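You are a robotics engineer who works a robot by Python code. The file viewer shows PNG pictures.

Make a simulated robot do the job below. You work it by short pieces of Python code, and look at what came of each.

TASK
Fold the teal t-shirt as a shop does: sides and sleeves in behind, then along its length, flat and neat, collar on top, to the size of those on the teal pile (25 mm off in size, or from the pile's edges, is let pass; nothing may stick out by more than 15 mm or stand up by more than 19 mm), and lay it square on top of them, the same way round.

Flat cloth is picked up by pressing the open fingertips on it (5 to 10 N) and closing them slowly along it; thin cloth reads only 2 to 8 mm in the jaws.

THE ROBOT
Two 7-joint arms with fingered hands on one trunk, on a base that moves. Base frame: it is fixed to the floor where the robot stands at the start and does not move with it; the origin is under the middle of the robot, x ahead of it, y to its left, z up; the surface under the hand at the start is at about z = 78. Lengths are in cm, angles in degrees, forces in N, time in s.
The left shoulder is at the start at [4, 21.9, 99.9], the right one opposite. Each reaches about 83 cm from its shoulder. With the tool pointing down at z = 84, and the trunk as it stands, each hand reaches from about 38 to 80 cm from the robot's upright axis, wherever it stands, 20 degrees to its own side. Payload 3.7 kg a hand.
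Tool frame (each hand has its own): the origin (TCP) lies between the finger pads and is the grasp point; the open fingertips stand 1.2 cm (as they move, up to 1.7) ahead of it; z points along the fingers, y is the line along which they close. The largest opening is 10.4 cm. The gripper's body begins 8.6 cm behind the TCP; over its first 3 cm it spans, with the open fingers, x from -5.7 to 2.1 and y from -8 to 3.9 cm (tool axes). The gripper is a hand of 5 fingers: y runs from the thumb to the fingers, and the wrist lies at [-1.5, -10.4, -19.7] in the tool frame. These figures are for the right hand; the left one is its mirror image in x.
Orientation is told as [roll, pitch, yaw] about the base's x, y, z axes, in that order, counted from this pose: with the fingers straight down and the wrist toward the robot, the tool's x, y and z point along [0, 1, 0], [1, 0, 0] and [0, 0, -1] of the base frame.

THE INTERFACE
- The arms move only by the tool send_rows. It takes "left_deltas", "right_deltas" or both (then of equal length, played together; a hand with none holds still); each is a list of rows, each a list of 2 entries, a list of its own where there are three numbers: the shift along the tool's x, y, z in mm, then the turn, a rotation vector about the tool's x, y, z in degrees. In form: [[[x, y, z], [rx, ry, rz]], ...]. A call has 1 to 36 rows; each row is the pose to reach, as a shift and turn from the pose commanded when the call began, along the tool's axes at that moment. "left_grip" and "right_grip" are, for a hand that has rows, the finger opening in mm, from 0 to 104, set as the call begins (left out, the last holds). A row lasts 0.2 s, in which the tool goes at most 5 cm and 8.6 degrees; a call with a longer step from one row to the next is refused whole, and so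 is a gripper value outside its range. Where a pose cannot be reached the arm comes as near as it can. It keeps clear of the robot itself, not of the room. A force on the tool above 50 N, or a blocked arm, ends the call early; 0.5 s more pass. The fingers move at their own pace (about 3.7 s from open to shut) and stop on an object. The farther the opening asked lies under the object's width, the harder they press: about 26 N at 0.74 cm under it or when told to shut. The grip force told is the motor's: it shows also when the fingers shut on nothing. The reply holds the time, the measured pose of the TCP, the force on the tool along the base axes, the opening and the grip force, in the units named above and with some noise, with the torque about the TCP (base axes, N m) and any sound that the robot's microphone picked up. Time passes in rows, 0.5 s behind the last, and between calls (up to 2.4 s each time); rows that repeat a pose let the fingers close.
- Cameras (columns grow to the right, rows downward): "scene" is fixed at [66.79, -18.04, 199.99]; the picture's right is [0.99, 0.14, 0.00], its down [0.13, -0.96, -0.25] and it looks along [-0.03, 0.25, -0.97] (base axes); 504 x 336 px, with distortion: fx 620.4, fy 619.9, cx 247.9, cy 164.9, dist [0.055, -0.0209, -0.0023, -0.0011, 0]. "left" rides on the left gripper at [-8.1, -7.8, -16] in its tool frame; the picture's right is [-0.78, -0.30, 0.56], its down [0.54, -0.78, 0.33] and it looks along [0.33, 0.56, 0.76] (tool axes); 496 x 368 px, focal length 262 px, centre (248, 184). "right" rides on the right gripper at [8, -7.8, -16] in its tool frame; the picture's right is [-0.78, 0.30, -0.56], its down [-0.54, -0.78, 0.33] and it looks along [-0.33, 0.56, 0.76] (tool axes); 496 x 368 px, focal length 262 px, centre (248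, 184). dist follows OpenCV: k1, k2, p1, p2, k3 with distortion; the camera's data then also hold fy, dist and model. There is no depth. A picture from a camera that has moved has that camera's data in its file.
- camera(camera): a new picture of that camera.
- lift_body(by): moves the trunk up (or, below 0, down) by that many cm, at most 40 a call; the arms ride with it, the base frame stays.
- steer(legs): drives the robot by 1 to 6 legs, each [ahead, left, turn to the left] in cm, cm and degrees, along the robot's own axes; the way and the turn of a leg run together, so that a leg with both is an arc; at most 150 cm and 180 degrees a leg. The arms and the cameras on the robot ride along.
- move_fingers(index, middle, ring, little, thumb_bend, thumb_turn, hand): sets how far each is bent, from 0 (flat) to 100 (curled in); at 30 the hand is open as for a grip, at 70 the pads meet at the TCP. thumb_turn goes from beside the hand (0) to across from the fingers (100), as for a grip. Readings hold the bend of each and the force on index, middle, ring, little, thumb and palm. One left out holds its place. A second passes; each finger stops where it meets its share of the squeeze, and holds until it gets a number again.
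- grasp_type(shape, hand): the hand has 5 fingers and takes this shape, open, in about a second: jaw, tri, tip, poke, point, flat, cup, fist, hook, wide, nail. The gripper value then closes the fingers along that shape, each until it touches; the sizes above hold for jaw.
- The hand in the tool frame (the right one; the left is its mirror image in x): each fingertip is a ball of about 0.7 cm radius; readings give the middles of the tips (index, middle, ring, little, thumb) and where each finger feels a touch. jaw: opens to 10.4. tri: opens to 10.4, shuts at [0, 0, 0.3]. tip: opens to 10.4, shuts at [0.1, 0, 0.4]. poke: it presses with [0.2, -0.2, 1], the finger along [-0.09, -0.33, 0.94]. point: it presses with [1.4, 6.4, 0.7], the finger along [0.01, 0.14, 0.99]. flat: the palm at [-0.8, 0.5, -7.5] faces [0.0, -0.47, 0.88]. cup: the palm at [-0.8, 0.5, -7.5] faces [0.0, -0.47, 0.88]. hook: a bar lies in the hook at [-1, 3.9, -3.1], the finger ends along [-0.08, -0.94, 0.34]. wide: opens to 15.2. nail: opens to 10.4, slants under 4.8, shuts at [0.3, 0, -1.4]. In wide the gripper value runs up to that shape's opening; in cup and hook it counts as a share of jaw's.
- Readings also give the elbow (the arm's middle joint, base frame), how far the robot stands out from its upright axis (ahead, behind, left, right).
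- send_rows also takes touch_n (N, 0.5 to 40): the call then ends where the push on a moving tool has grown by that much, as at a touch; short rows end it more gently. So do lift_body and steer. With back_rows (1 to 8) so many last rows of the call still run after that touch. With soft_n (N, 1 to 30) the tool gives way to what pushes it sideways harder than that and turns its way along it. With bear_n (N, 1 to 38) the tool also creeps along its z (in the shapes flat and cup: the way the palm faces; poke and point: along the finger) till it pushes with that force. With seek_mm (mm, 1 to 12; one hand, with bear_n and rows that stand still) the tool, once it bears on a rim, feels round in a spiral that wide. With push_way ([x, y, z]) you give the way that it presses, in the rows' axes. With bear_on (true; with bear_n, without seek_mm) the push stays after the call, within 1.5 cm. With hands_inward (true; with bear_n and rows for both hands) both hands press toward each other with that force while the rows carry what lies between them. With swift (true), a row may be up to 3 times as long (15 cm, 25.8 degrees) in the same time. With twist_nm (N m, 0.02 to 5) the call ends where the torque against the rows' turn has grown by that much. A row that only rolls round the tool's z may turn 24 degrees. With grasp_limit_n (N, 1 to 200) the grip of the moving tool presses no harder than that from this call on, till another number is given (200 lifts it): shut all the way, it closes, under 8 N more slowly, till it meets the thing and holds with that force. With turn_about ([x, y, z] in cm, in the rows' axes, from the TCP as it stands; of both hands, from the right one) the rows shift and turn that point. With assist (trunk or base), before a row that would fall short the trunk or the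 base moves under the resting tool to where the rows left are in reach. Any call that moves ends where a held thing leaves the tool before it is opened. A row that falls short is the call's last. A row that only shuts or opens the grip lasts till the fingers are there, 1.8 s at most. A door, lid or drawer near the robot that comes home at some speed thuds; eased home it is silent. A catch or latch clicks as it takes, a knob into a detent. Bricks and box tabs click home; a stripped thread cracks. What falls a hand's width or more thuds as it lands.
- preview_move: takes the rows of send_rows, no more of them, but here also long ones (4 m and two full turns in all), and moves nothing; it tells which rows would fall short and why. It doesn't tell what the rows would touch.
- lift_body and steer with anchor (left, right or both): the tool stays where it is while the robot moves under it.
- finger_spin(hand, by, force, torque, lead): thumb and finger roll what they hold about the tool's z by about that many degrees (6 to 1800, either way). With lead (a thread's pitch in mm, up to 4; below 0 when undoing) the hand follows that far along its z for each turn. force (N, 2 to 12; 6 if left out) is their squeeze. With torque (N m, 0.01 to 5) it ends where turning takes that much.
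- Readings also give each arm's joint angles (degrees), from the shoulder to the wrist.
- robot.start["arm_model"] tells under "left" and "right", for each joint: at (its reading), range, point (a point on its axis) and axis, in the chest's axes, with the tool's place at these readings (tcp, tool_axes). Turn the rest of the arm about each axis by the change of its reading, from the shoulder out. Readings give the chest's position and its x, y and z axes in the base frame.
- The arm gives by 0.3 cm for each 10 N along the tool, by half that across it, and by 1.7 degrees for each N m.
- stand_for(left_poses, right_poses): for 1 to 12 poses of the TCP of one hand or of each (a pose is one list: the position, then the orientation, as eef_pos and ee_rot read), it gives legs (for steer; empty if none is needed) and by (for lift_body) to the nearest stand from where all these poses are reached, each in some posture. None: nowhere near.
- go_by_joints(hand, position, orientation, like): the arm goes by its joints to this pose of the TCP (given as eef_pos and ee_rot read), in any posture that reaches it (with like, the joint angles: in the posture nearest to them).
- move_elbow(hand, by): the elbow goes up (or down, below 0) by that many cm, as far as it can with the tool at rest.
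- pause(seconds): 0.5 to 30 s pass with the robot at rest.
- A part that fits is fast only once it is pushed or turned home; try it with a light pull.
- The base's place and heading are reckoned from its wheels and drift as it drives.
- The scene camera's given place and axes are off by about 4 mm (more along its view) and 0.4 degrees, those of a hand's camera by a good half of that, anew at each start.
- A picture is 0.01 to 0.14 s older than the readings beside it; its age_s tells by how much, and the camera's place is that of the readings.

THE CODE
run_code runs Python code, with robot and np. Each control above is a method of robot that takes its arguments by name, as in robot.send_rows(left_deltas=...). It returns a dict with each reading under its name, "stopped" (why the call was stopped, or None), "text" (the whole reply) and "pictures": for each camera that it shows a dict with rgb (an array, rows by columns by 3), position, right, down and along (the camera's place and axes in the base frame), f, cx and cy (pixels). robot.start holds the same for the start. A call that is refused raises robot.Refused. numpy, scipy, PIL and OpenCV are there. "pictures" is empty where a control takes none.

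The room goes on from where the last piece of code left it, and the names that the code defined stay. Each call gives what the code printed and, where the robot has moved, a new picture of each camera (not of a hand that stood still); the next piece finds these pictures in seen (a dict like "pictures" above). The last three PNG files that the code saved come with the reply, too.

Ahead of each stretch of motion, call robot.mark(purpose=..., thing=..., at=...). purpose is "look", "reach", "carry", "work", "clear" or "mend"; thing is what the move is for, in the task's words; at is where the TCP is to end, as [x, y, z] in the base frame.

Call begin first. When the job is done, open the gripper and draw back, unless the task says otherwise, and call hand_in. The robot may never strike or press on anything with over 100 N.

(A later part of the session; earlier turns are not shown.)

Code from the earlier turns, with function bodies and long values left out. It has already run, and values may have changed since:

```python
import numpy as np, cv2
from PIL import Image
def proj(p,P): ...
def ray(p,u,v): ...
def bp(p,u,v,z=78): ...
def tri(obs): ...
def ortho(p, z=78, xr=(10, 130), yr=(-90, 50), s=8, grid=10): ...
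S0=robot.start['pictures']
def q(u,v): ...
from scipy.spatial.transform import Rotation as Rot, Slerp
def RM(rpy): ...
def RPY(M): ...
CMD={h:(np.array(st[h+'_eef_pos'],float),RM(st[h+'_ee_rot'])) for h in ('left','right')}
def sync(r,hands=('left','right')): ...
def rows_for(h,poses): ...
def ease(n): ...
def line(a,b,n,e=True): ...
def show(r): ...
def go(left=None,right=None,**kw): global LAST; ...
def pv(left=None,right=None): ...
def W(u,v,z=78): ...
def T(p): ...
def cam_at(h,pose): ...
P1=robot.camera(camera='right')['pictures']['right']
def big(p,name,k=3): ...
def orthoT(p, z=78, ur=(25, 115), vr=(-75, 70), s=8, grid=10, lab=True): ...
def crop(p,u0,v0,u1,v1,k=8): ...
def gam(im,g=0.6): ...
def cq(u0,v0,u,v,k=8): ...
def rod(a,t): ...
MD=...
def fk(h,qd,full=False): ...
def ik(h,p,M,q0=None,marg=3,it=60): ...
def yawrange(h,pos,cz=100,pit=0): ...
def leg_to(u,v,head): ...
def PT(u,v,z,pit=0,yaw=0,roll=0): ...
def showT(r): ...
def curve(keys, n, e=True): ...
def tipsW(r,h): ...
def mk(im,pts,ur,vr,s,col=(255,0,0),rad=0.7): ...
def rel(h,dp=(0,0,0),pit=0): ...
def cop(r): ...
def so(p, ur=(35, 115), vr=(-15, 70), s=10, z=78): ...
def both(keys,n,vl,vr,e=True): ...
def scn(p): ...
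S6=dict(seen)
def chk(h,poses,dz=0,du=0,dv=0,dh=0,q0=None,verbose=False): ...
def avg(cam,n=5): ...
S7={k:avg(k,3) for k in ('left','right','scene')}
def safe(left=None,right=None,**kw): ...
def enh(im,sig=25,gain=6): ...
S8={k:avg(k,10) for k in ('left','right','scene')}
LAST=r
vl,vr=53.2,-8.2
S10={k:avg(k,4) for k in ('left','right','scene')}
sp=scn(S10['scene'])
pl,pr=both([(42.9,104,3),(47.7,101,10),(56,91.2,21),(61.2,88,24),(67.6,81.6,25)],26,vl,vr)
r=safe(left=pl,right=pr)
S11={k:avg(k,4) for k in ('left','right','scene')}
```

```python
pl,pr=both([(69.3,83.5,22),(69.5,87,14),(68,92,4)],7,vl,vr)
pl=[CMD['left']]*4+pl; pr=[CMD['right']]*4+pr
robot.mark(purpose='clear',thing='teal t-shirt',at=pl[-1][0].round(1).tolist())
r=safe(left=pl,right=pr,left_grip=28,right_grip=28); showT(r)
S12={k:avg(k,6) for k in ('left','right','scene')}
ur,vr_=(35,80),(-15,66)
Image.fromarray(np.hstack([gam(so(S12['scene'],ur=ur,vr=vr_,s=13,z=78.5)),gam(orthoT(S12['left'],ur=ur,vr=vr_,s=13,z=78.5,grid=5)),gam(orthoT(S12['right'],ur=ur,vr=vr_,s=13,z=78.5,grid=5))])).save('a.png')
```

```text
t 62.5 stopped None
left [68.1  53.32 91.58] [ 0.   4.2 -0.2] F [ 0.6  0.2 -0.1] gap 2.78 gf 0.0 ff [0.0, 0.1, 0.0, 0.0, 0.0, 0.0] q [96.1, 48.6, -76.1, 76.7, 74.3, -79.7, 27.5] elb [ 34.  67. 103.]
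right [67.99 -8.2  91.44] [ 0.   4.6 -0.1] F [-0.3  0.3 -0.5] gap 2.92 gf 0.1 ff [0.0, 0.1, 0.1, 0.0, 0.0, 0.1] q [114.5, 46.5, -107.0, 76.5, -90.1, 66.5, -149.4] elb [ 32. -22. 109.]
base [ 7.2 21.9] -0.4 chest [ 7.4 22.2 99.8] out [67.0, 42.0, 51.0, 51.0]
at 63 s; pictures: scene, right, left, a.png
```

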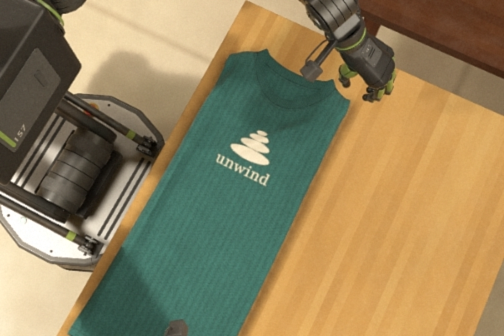

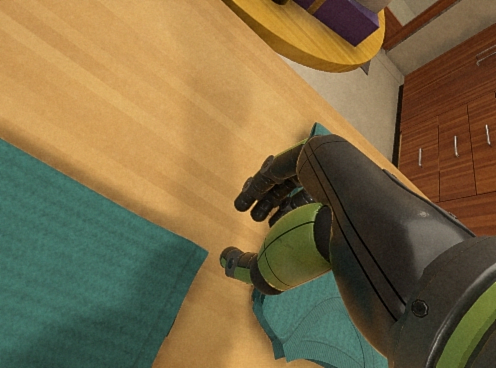

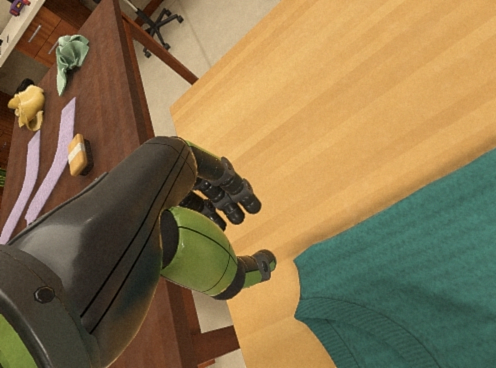

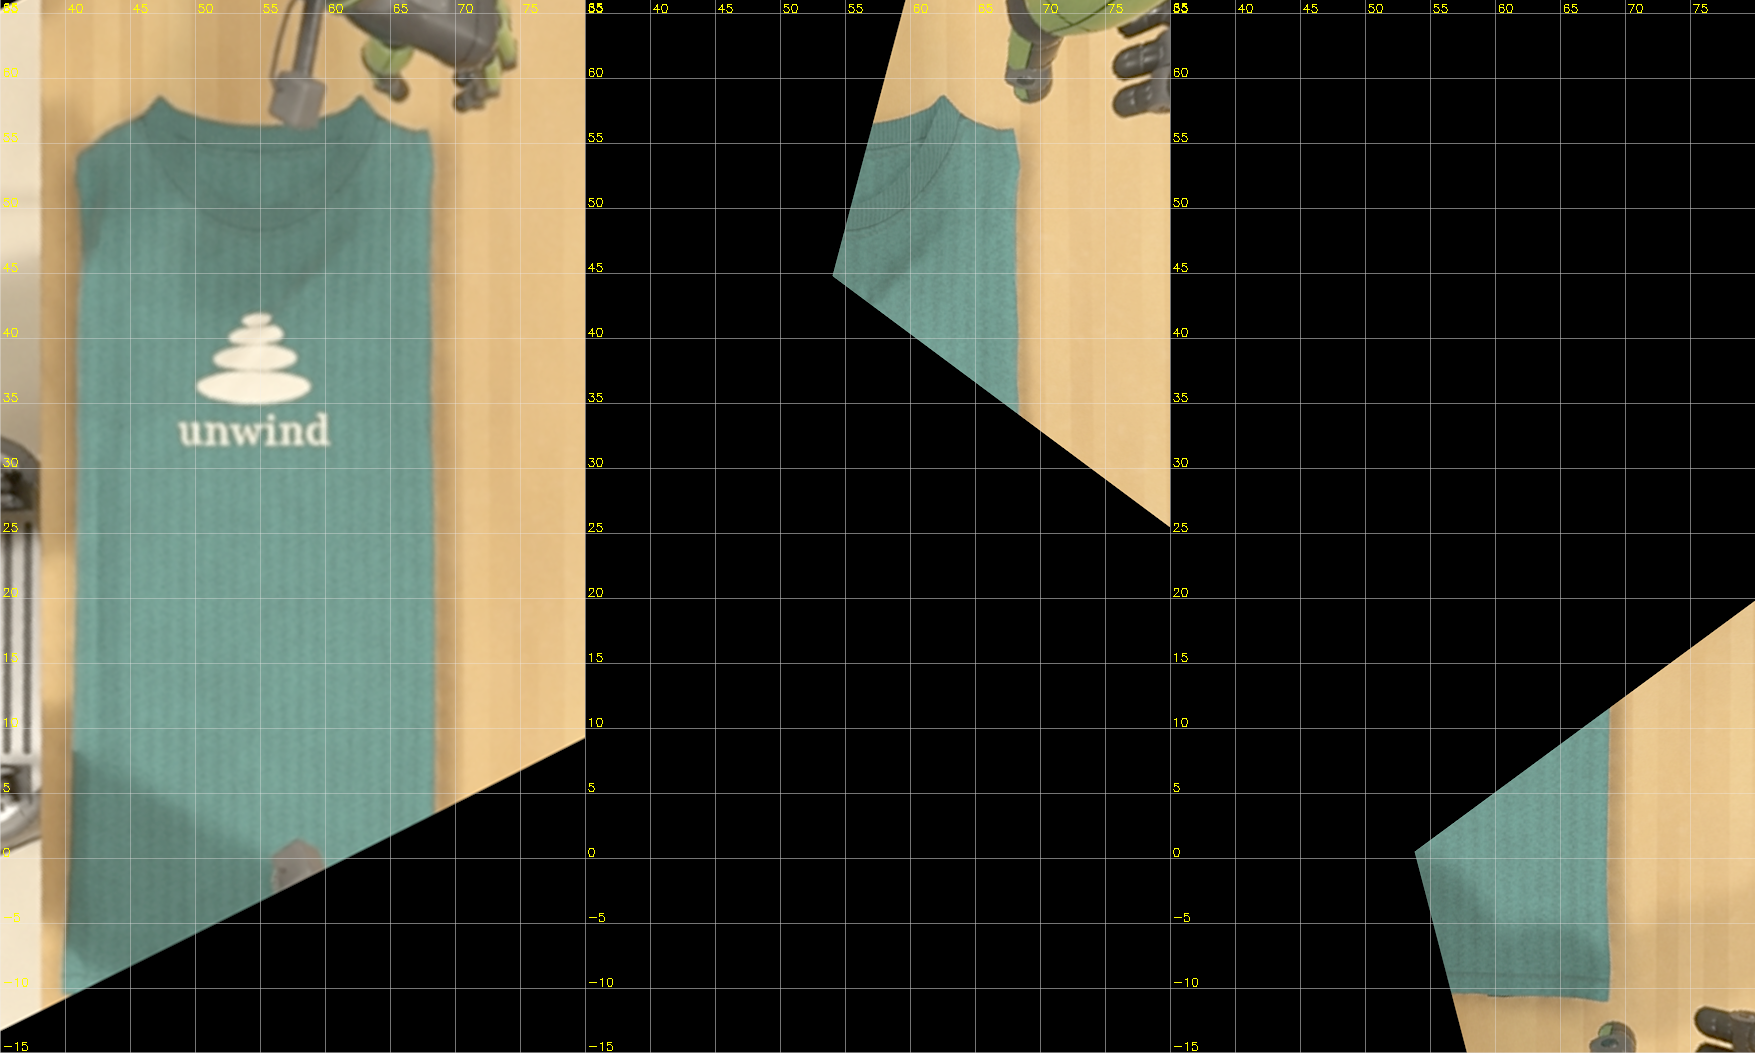

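```python
Image.fromarray(np.vstack([np.hstack([gam(crop(S7['right'],0,230,400,368,2)),gam(crop(S7['left'],96,230,496,368,2))]),np.hstack([gam(crop(S6['right'],0,230,400,368,2)),gam(crop(S6['left'],96,230,496,368,2))]),np.hstack([gam(crop(S10['right'],0,230,400,368,2)),gam(crop(S10['left'],96,230,496,368,2))])])).save('a.png')
ims=[orthoT(p,z=0,ur=(-20,110),vr=(-120,120),s=3,grid=20) for p in (S7['right'],S7['left'],S10['right'],S0['right'],P1)]
Image.fromarray(np.hstack(ims)).save('b.png')
print(T(S7['right']['position']),T(S7['left']['position']))
```

```text
[30.05368622 -0.11155449 93.22      ] [30.51515167 44.80584804 93.58      ]
at 63 s; pictures: a.png, b.png
```

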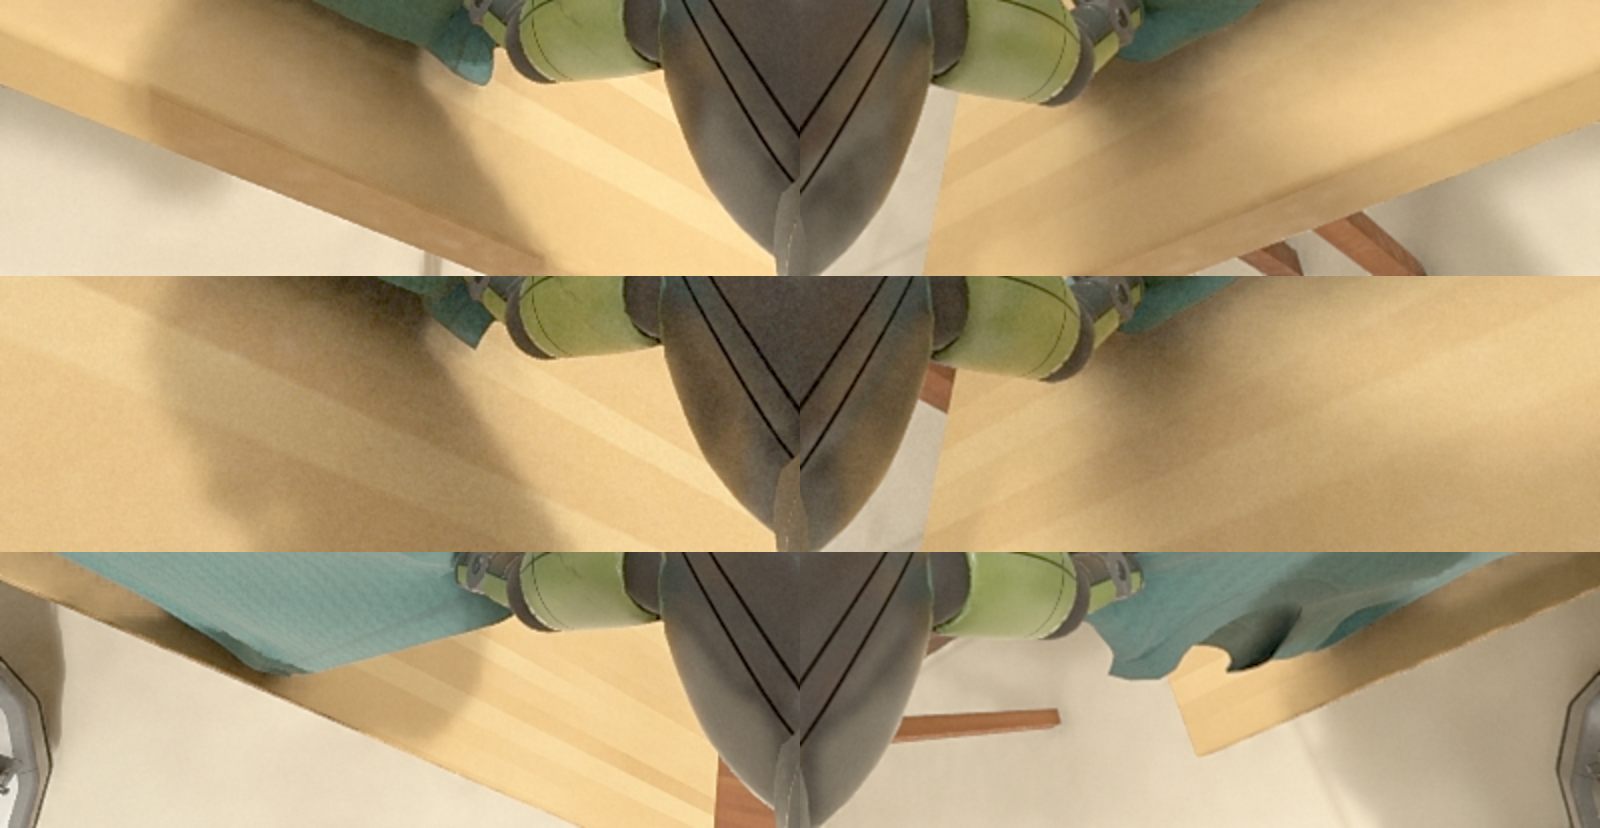

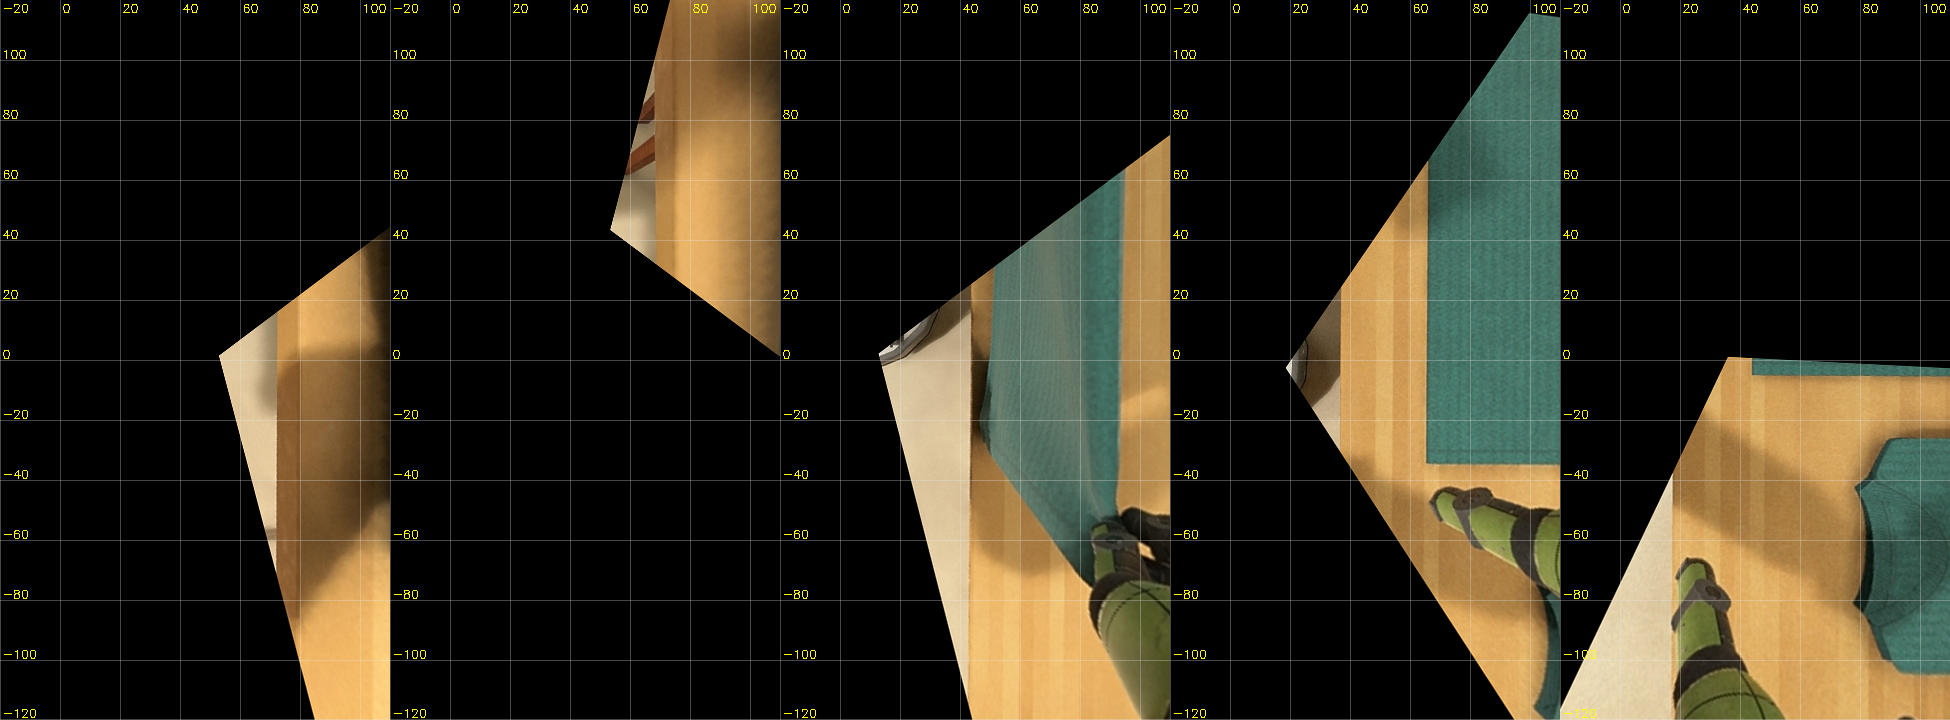

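```python
Image.fromarray(gam(crop(S8['scene'],0,70,190,300,5))).save('a.png')
s8=scn(S8['scene'])
ims=[]
for z in (15,25):
    ims.append(gam(orthoT(s8,z=z,ur=(-25,40),vr=(-12,58),s=10,grid=5)))
Image.fromarray(np.hstack(ims)).save('b.png')
for ur_,vr_,hd in ((22,-24,-7),(24,-24,-7),(24,-22,-9),(26,-22,-9),(22,-33,0),(24,-33,0)):
    du=ur_-T(LAST['chest position'])[0]; dv=vr_-T(LAST['chest position'])[1]
    for dz in (0,):
        s=''
        for pit in (-10,0,10,20):
            s+=f' pit{pit}: '+str([float(chk(h,[PT(97.5,v,84,pit)],dz,du,dv,hd)[0][0]) for h,v in (('left',-22.3),('right',-43.7))])
        print(ur_,vr_,hd,dz,s,'leg',round(np.hypot(48-ur_,-52.5-vr_),1))
```

```text
22 -24 -7 0  pit-10: [0.0, 0.0] pit0: [0.1, 3.0] pit10: [2.7, 5.8] pit20: [5.5, 8.2] leg 38.6
24 -24 -7 0  pit-10: [0.0, 0.0] pit0: [0.0, 0.8] pit10: [1.4, 4.3] pit20: [4.0, 6.3] leg 37.3
24 -22 -9 0  pit-10: [0.0, 0.0] pit0: [0.0, 1.4] pit10: [1.5, 3.8] pit20: [3.8, 6.3] leg 38.8
26 -22 -9 0  pit-10: [0.0, 0.0] pit0: [0.0, 0.0] pit10: [0.0, 3.8] pit20: [2.5, 5.0] leg 37.6
22 -33 0 0  pit-10: [0.0, 0.0] pit0: [0.6, 1.1] pit10: [3.4, 3.7] pit20: [6.2, 6.5] leg 32.5
24 -33 0 0  pit-10: [0.0, 0.0] pit0: [0.0, 0.0] pit10: [2.0, 2.2] pit20: [4.7, 5.0] leg 30.9
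at 63 s; pictures: a.png, b.png
```

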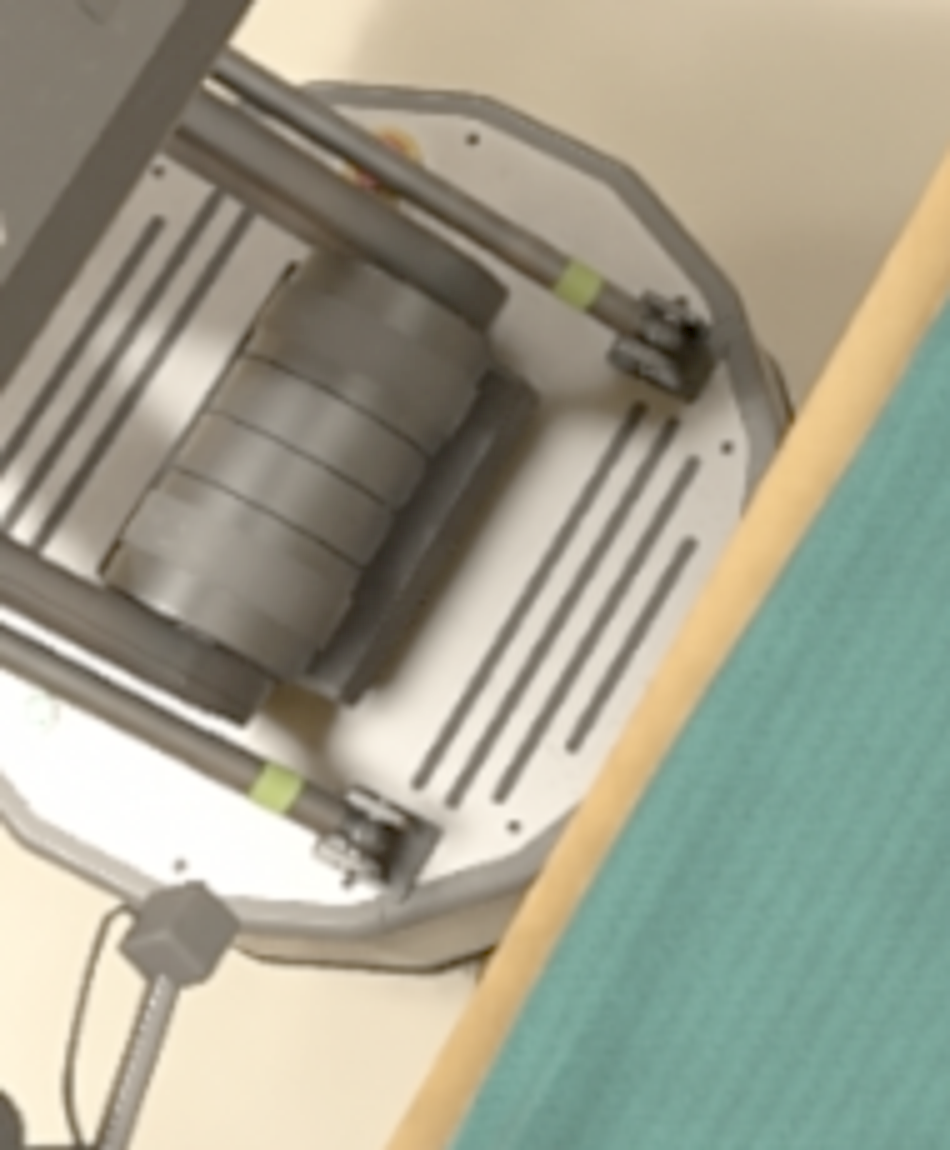

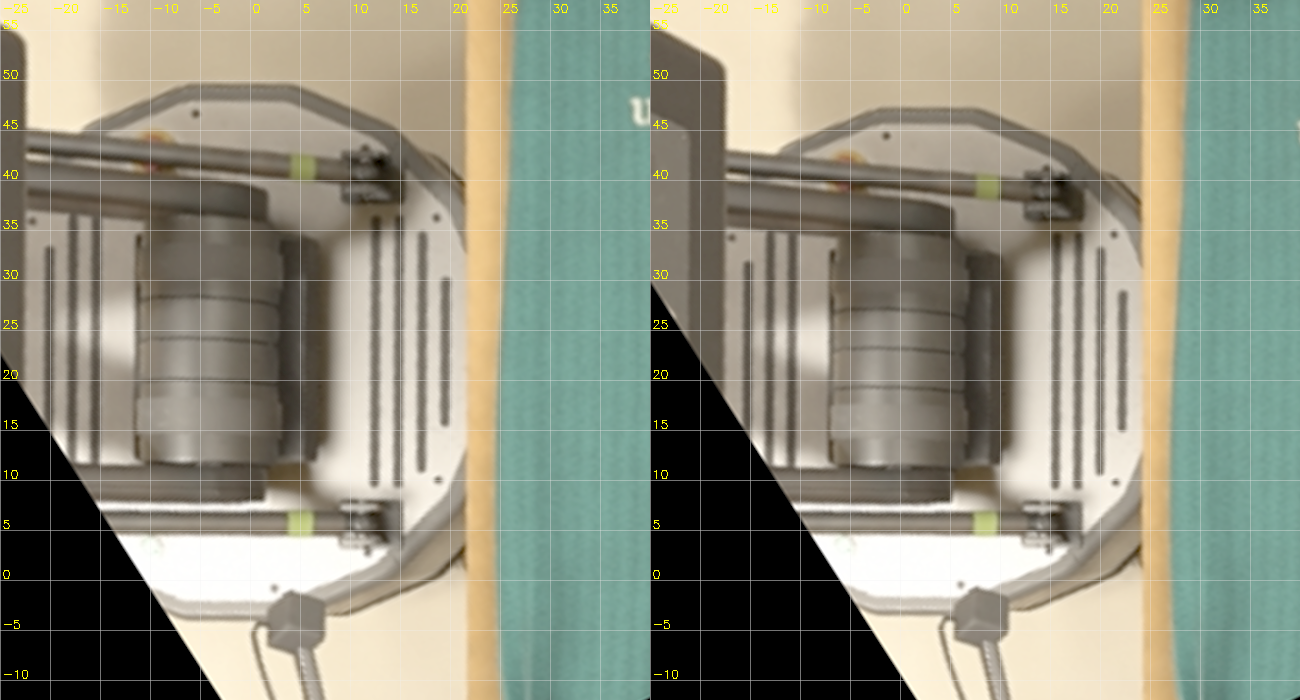

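```python
def segd(a,b,c,d):
    s=np.linspace(0,1,12)[:,None]; P=a+(b-a)*s; Q=c+(d-c)*s
    return np.linalg.norm(P[:,None]-Q[None],axis=2).min()
def sim(pl,pr,ur_,vr_,hd,cz,q0=None):
    cp=W(ur_,vr_,cz); A=Rot.from_euler('z',hd-19,degrees=True).as_matrix()
    qs=q0 or {h:np.array(LAST[h+'_joint angles']) for h in MD}; out=[]
    for a,b in zip(pl,pr):
        G={};E={};mg={}
        for h,(p,M) in (('left',a),('right',b)):
            qs[h],E[h],pts=ik(h,A.T@(p-cp),A.T@M,qs[h],marg=1); P=pts@A.T+cp
            cam=p+M@np.array([8 if h=='right' else -8,-7.8,-16]); G[h]=[(P[1],P[3]),(P[3],P[5]),(P[5],p),(cam,P[6])]
            mg[h]=np.minimum(qs[h]-MD[h]['rg'][:,0],MD[h]['rg'][:,1]-qs[h]).min()
        d=min(segd(*x,*y) for x in G['left'][:3] for y in G['right'][:3]); dc=min(min(segd(*G['left'][3],*y) for y in G['right'][:3]),min(segd(*G['right'][3],*y) for y in G['left'][:3]))
        out.append((E['left'],E['right'],d,dc,mg['left'],mg['right']))
    return np.array(out),qs,G
VF=21.7;UL,UR=65.3,43.8
for ur_,vr_,hd,cz in ((7.2,22,0,100),(7.2,22,0,110),(7,30,-10,110),(7,38,-20,110),(9,42,-25,110),(10,46,-30,110),(7,22,-15,110),(9,42,-25,112)):
    pl=[PT(UL,VF,88,0,y) for y in (-20,-45,-70,-90)]+[PT(UL,VF,z,0,-90) for z in (79.5,)]
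    pr=[PT(UR,VF,88,0,y) for y in (-20,-45,-70,-90)]+[PT(UR,VF,z,0,-90) for z in (79.5,)]
    o,qs,G=sim(pl,pr,ur_,vr_,hd,cz); s=f'{(ur_,vr_,hd,cz)} pinch {o[-1].round(1)} qR {qs["right"].round(0)} elbR {T(G["right"][1][0]).round(0)}'
    zs=(90,100,110,116,121)
    o,qs,G=sim([PT(UL,VF,z,-(z-80)*0.25,-90) for z in zs],[PT(UR,VF,z,-(z-80)*0.25,-90) for z in zs],ur_,vr_,hd,cz,qs)
    print(s,'\n   lift errs',o[:,:2].max(1).round(1),'dist',o[:,2].min().round(1),o[:,3].min().round(1),'marg',o[-1,4:].round(0))
```

```text
(7.2, 22, 0, 100) pinch [ 0.   0.  13.5 10.7 33.7 13.2] qR [ 112.   -6. -113.   93.  -68.  102.   -0.] elbR [ 40.   5. 111.] 
   lift errs [0.  0.  1.6 3.6 6. ] dist 12.3 7.6 marg [1. 1.]
(7.2, 22, 0, 110) pinch [ 0.   0.  12.5 10.9 32.   9.2] qR [  91.   -5. -111.   90.  -86.  106.    4.] elbR [ 42.   5. 110.] 
   lift errs [0.  0.  0.  0.2 2. ] dist 8.8 6.1 marg [16.  1.]
(7, 30, -10, 110) pinch [ 0.   0.  16.6 12.9 38.   9.4] qR [  91.   -2. -111.   95.  -93.  106.   -3.] elbR [ 39.   5. 110.] 
   lift errs [0.  0.  0.  0.  0.2] dist 12.0 8.1 marg [5. 1.]
(7, 38, -20, 110) pinch [ 0.   0.  19.3 14.1 42.  10.7] qR [  91.    1. -112.   96. -100.  104.  -14.] elbR [ 33.   6. 110.] 
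   lift errs [0. 0. 0. 0. 0.] dist 17.0 11.4 marg [23.  1.]
(9, 42, -25, 110) pinch [ 0.   0.  21.4 14.7 45.9 11.2] qR [  91.    4. -112.  100. -104.  104.  -17.] elbR [ 32.   7. 110.] 
   lift errs [0. 0. 0. 0. 0.] dist 20.2 13.4 marg [31.  1.]
(10, 46, -30, 110) pinch [ 0.   0.  21.5 14.7 47.8 12.7] qR [  91.    5. -112.  101. -107.  102.  -23.] elbR [ 29.   8. 110.] 
   lift errs [0. 0. 0. 0. 0.] dist 21.4 14.2 marg [33.  1.]
(7, 22, -15, 110) pinch [ 0.   0.  16.9 13.  55.6  1.6] qR [  90.  -21. -111.   76.  -90.  106.   -8.] elbR [ 36.   5. 109.] 
   lift errs [0.  0.3 1.4 2.5 3.8] dist 17.2 10.8 marg [21.  1.]
(9, 42, -25, 112) pinch [ 0.   0.  21.2 14.7 45.2 10.2] qR [  87.    4. -111.   99. -108.  105.  -18.] elbR [ 32.   7. 110.] 
   lift errs [0. 0. 0. 0. 0.] dist 20.7 13.7 marg [34.  1.]
at 63 s; pictures: none, as the robot has not moved
```

```python
robot.mark(purpose='reach',thing='teal t-shirt, middle of its length',at=W(UR,VF,79.4).round(1).tolist())
lg=leg_to(8,40,-22); print(lg)
r=robot.steer(legs=[lg]); LAST=r; sync(r); showT(r)
pl=curve([CMD['left'],PT(68,28,88.5,1,-70),PT(UL,VF,84.5,0.8,-90)],14); pr=curve([CMD['right'],PT(45.5,13,88.5,1,-70),PT(UR,VF,84.5,0.6,-90)],14)
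r=safe(left=pl,right=pr,left_grip=30,right_grip=30); showT(r)
S13={k:avg(k,6) for k in ('left','right','scene')}
ur,vr_=(33,78),(-50,32)
Image.fromarray(np.hstack([gam(so(S13['scene'],ur=ur,vr=vr_,s=13,z=78.1))]+[mk(gam(orthoT(S13[h],ur=ur,vr=vr_,s=13,z=78.1,grid=5)),np.vstack([tipsW(r,'left'),tipsW(r,'right')]),ur,vr_,13) for h in ('left','right')])).save('a.png')
```

```text
[-2.7, 18.1, -21.6]
t 64.5 stopped None
left [76.   47.13 91.55] [  0.    4.3 -21.4] F [0.2 0.1 0. ] gap 2.78 gf 0.0 ff [0.0, 0.0, 0.1, 0.0, 0.1, 0.0] q [96.0, 48.7, -76.1, 76.8, 74.4, -79.8, 27.5] elb [ 49.  72. 103.]
right [ 53.65 -10.17  91.53] [ -0.1   4.6 -21.3] F [-0.7 -0.2  0.3] gap 2.92 gf 0.1 ff [0.0, 0.0, 0.0, 0.0, 0.1, 0.0] q [114.6, 46.6, -107.0, 76.7, -90.2, 66.5, -149.3] elb [ 16. -10. 109.]
base [ 7.7 40.2] -21.5 chest [ 8.2 40.1 99.8] out [67.0, 42.0, 51.0, 51.0]
t 67.8 stopped None
left [65.26 21.67 84.49] [ -0.1   0.9 -89.8] F [ 0.6  0.3 -0.1] gap 2.88 gf 0.0 ff [0.0, 0.1, 0.0, 0.0, 0.1, 0.0] q [85.5, 19.8, -71.0, 62.4, 94.7, -71.2, -28.7] elb [51. 56. 98.]
right [43.77 21.69 84.46] [  0.1   0.5 -90. ] F [-0.5 -0.2  0.2] gap 3.02 gf 0.1 ff [0.0, 0.0, 0.0, 0.1, 0.0, 0.0] q [119.1, 4.1, -110.9, 103.4, -77.7, 101.3, -21.6] elb [ 30.   8. 115.]
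base [ 7.7 40.2] -21.5 chest [  8.2  40.1 100. ] out [67.0, 42.0, 38.0, 29.0]
at 68 s; pictures: scene, right, left, a.png
```

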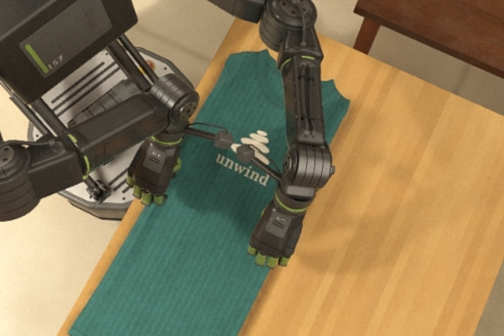

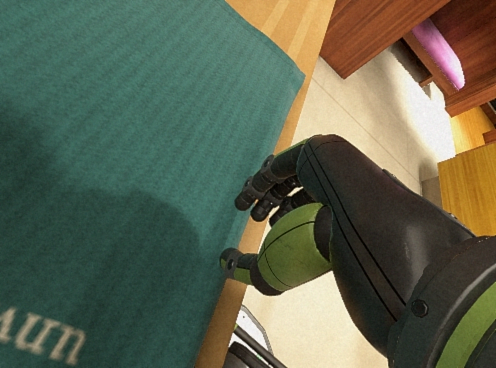

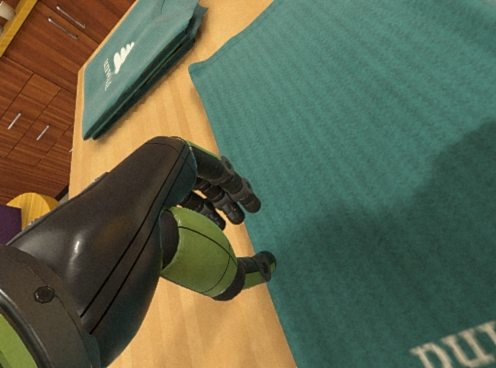

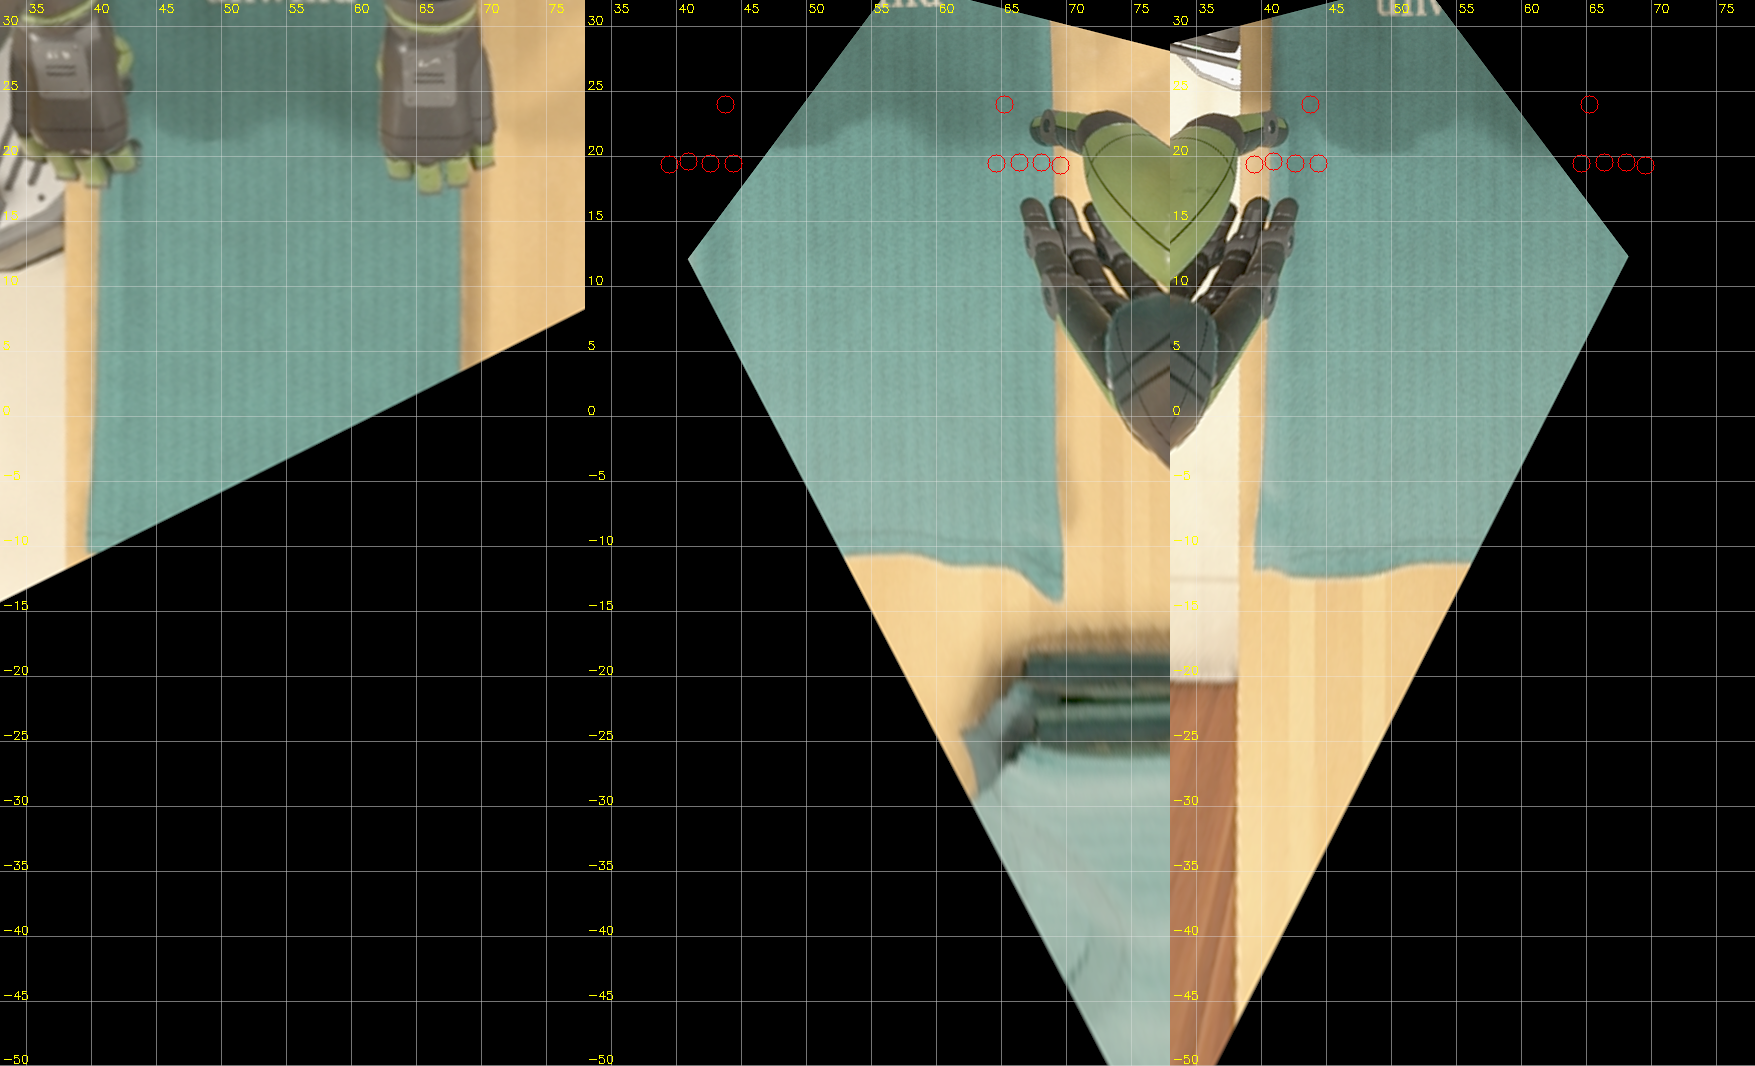

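```python
Image.fromarray(gam(crop(S13['left'],70,0,280,150,7),0.5)).save('a.png')
for z in (80.3,81.0):
    print(z,[T(bp(P1,*q(*uv),z)).round(1)[:2] for uv in ((163,66),(583,160),(370,112),(234,545),(690,520),(200,300),(640,330))])
print('collar tips',T(bp(P1,*cq(70,130,470,655),79.5)).round(1),T(bp(P1,*cq(70,130,1100,530),79.2)).round(1),T(bp(P1,*cq(70,130,447,687),78)).round(1))
VF=22.0
tl=PT(UL,VF,80.4,1.0,-90); tr=PT(UR,VF,80.3,0.6,-90)
r=go(left=line(CMD['left'],tl,4),right=line(CMD['right'],tr,4))
r=go(left=[CMD['left']]*7,right=[CMD['right']]*7,bear_n=8); showT(r); cop(r)
```

```text
80.3 [array([ 97.4, -19. ]), array([ 97.8, -46.2]), array([ 97.6, -30.3]), array([ 67.3, -19.1]), array([ 66.8, -46.9]), array([ 81.6, -19.2]), array([ 82.4, -47.1])]
81.0 [array([ 96.7, -18.9]), array([ 97.1, -45.7]), array([ 96.9, -30.1]), array([ 67.1, -19. ]), array([ 66.5, -46.4]), array([ 81.2, -19.1]), array([ 81.9, -46.6])]
collar tips [ 61.7 -25.6  79.5] [ 62.7 -40.8  79.2] [ 61.4 -25.4  78. ]
t 70.7 stopped None
left [65.26 21.96 79.17] [  0.2   0.6 -89.7] F [ 1.1 -0.1  6.8] gap 3.0 gf 0.0 ff [0.0, 0.0, 0.0, 0.0, 0.0, 0.0] q [79.6, 20.8, -71.4, 63.8, 92.0, -66.6, -30.4] elb [51. 57. 95.]
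right [43.81 21.98 79.44] [  0.2   0.3 -90. ] F [-0.4 -0.4  8.8] gap 3.08 gf 0.0 ff [0.0, 0.0, 0.1, 0.1, 0.1, 0.0] q [113.6, 1.9, -114.7, 103.4, -82.3, 97.7, -17.9] elb [ 31.   8. 112.]
base [ 7.7 40.2] -21.5 chest [  8.1  40.2 100. ] out [67.0, 42.0, 39.0, 28.0]
left cop u,v -0.8 -1.4 Fz 6.8
right cop u,v 0.1 -0.4 Fz 8.8
at 71 s; pictures: scene, right, left, a.png
```

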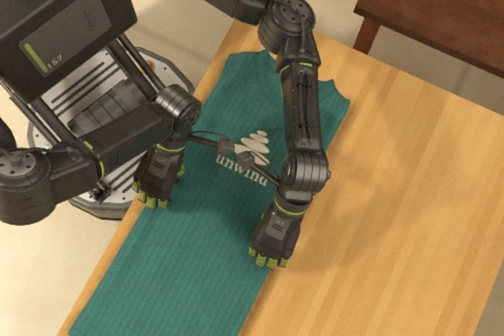

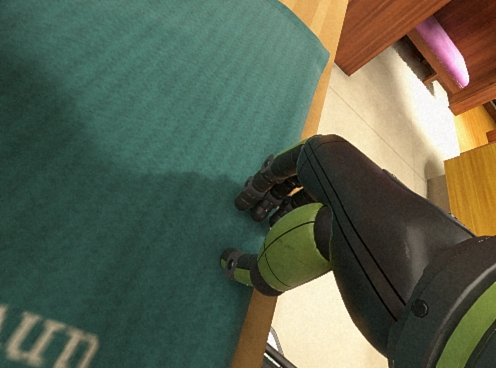

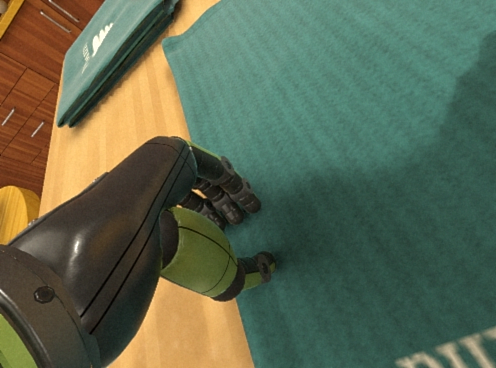

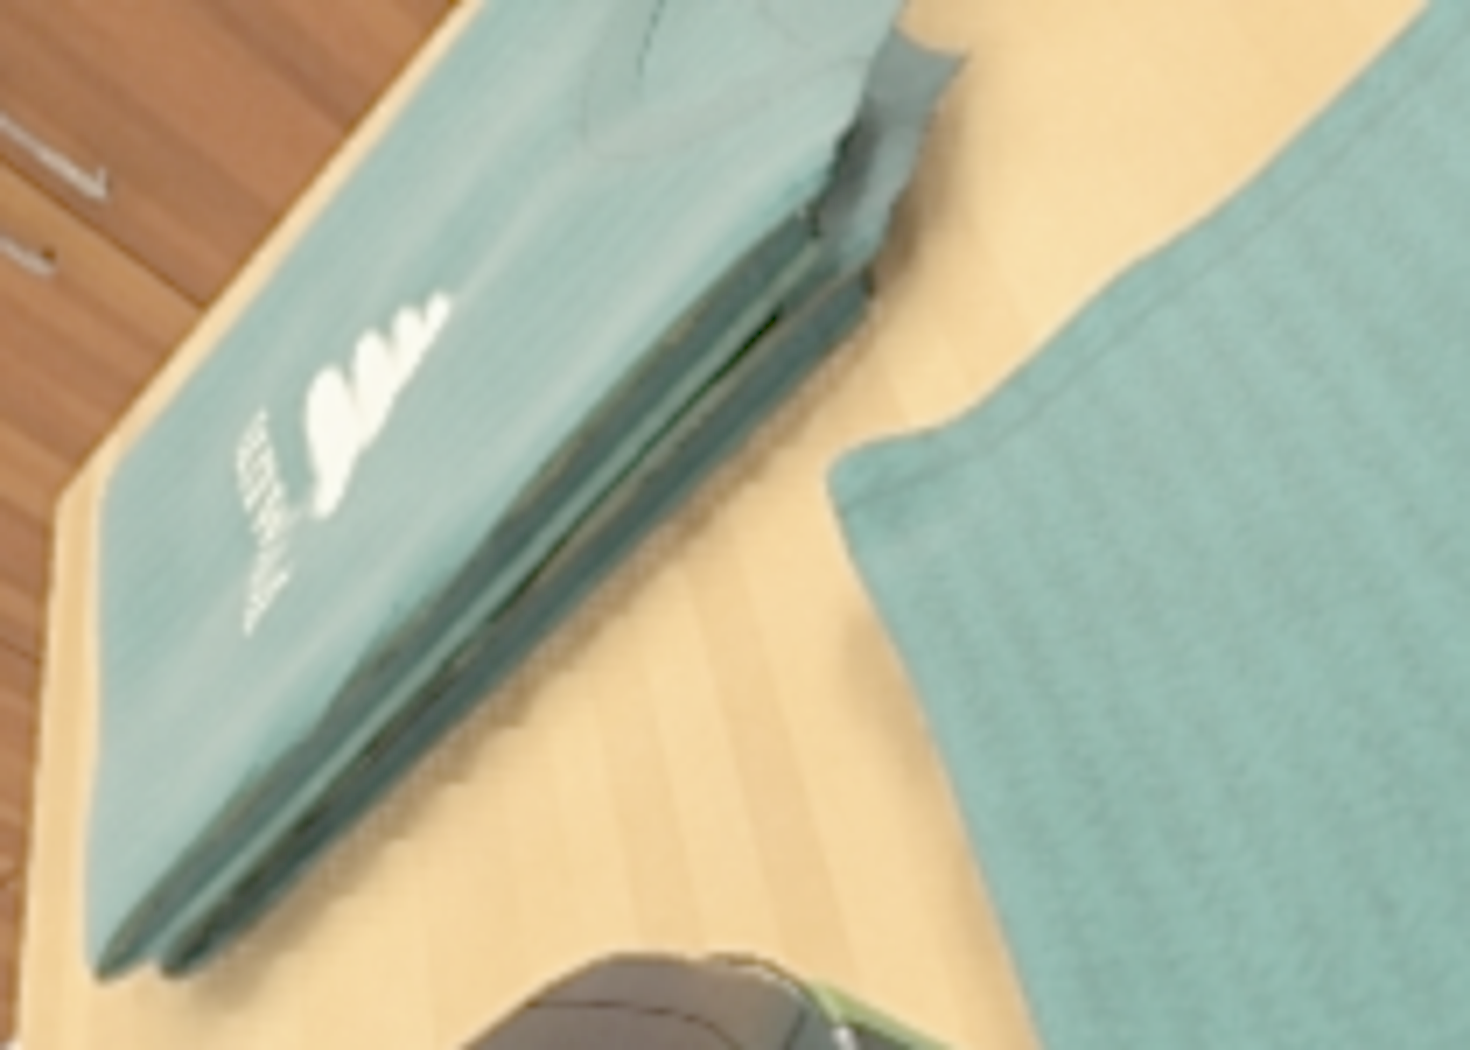

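```python
r=go(left=[CMD['left']]*7,right=[CMD['right']]*7,bear_n=8,left_grip=0,right_grip=0); showT(r); cop(r)
S14={k:robot.camera(camera=k)['pictures'][k] for k in ('left','right')}
robot.mark(purpose='work',thing='teal t-shirt, fold along its length',at=W(UR,VF,120).round(1).tolist())
r=robot.lift_body(by=11); LAST=r; sync(r); showT(r)
Image.fromarray(np.hstack([gam(S14['left']['rgb']),gam(S14['right']['rgb'])])).resize((1984,736),Image.BICUBIC).save('a.png')
```

```text
t 74.8 stopped None
left [65.27 21.98 79.22] [  0.2   0.7 -89.7] F [0.9 0.  8.2] gap 0.0 gf 26.4 ff [0.0, 0.0, 0.0, 0.0, 0.0, 0.0] q [79.7, 20.7, -71.4, 63.5, 92.0, -66.8, -30.4] elb [51. 57. 95.]
right [43.87 22.02 79.52] [  0.2   0.5 -89.9] F [-1.   0.5  8.6] gap 0.0 gf 25.8 ff [0.0, 0.0, 0.0, 0.0, 0.0, 0.0] q [113.6, 2.0, -114.6, 103.3, -82.3, 97.7, -18.2] elb [ 31.   8. 112.]
base [ 7.7 40.2] -21.5 chest [  8.1  40.2 100. ] out [66.0, 42.0, 39.0, 28.0]
left cop u,v 0.0 0.3 Fz 8.2
right cop u,v 0.4 0.3 Fz 8.6
t 76.7 stopped None
left [65.32 21.98 89.6 ] [ -0.1   1.  -89.8] F [ 0.3 -0.1  0.1] gap 0.0 gf 26.3 ff [0.0, 0.0, 0.0, 0.0, 0.0, 0.0] q [79.5, 20.8, -71.6, 63.8, 91.9, -66.7, -30.3] elb [ 51.  57. 106.]
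right [43.81 22.02 90.08] [  0.    0.5 -89.9] F [-0.1  0.2 -0.3] gap 0.0 gf 25.9 ff [0.0, 0.0, 0.0, 0.1, 0.1, 0.0] q [113.8, 1.8, -114.9, 103.8, -82.1, 97.3, -17.7] elb [ 31.   8. 123.]
base [ 7.7 40.2] -21.5 chest [  8.3  40.1 110.8] out [66.0, 38.0, 39.0, 28.0]
at 77 s; pictures: scene, right, left, a.png
```

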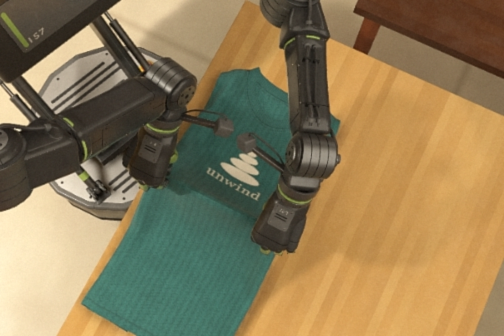

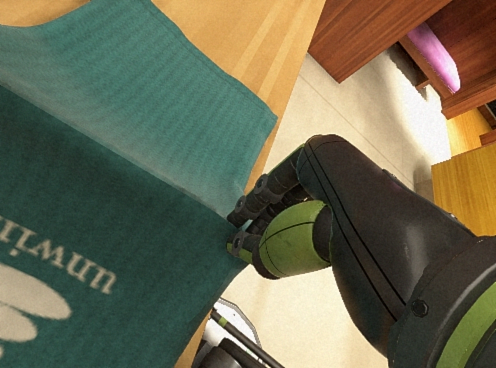

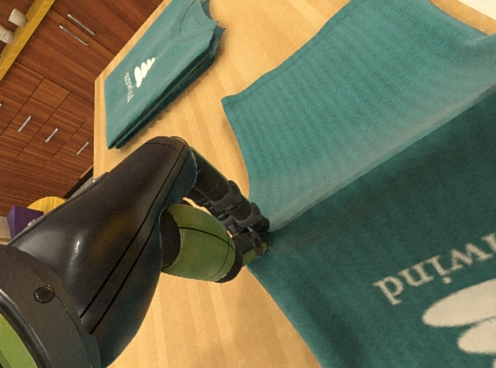

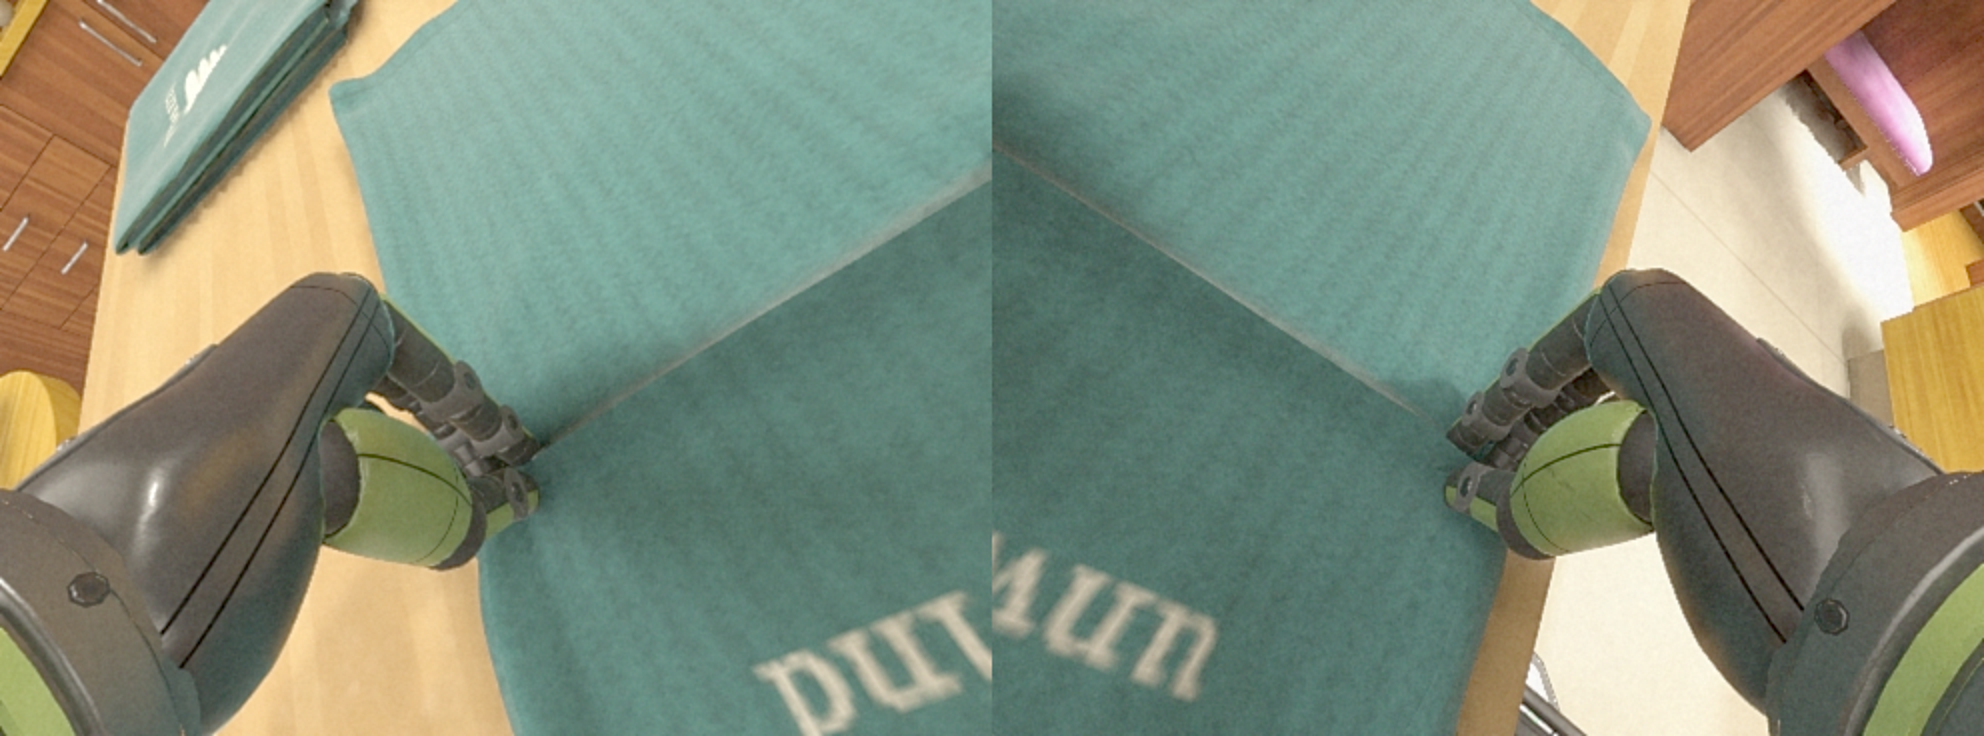

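```python
pl=line(CMD['left'],PT(UL+0.1,VF,120.8,-8,-90),20); pr=line(CMD['right'],PT(UR-0.1,VF,120.8,-8,-90),20)
r=safe(left=pl,right=pr); showT(r)
S15={k:avg(k,4) for k in ('left','right','scene')}
Image.fromarray(np.hstack([gam(S15['left']['rgb']),gam(S15['right']['rgb'])])).resize((1984,736),Image.BICUBIC).save('a.png')
Image.fromarray(gam(crop(S15['scene'],60,40,360,300,4))).save('b.png')
```

```text
t 82.1 stopped None
left [ 65.31  22.07 120.93] [  0.   -7.9 -90.3] F [-0.1  0.1 -0.5] gap 0.0 gf 26.0 ff [0.1, 0.0, 0.0, 0.0, 0.0, 0.0] q [110.5, 8.5, -58.9, 32.2, 101.3, -90.0, -35.6] elb [ 48.  51. 123.]
right [ 43.62  21.86 120.82] [  0.1  -7.6 -90.1] F [-0.1  0.3 -0.6] gap 0.0 gf 26.1 ff [0.0, 0.0, 0.0, 0.0, 0.0, 0.0] q [153.2, -3.8, -116.6, 76.8, -58.4, 115.1, -56.8] elb [ 19.  16. 139.]
base [ 7.7 40.2] -21.5 chest [  8.2  40.1 110.8] out [66.0, 38.0, 32.0, 28.0]
at 83 s; pictures: scene, right, left, a.png, b.png
```

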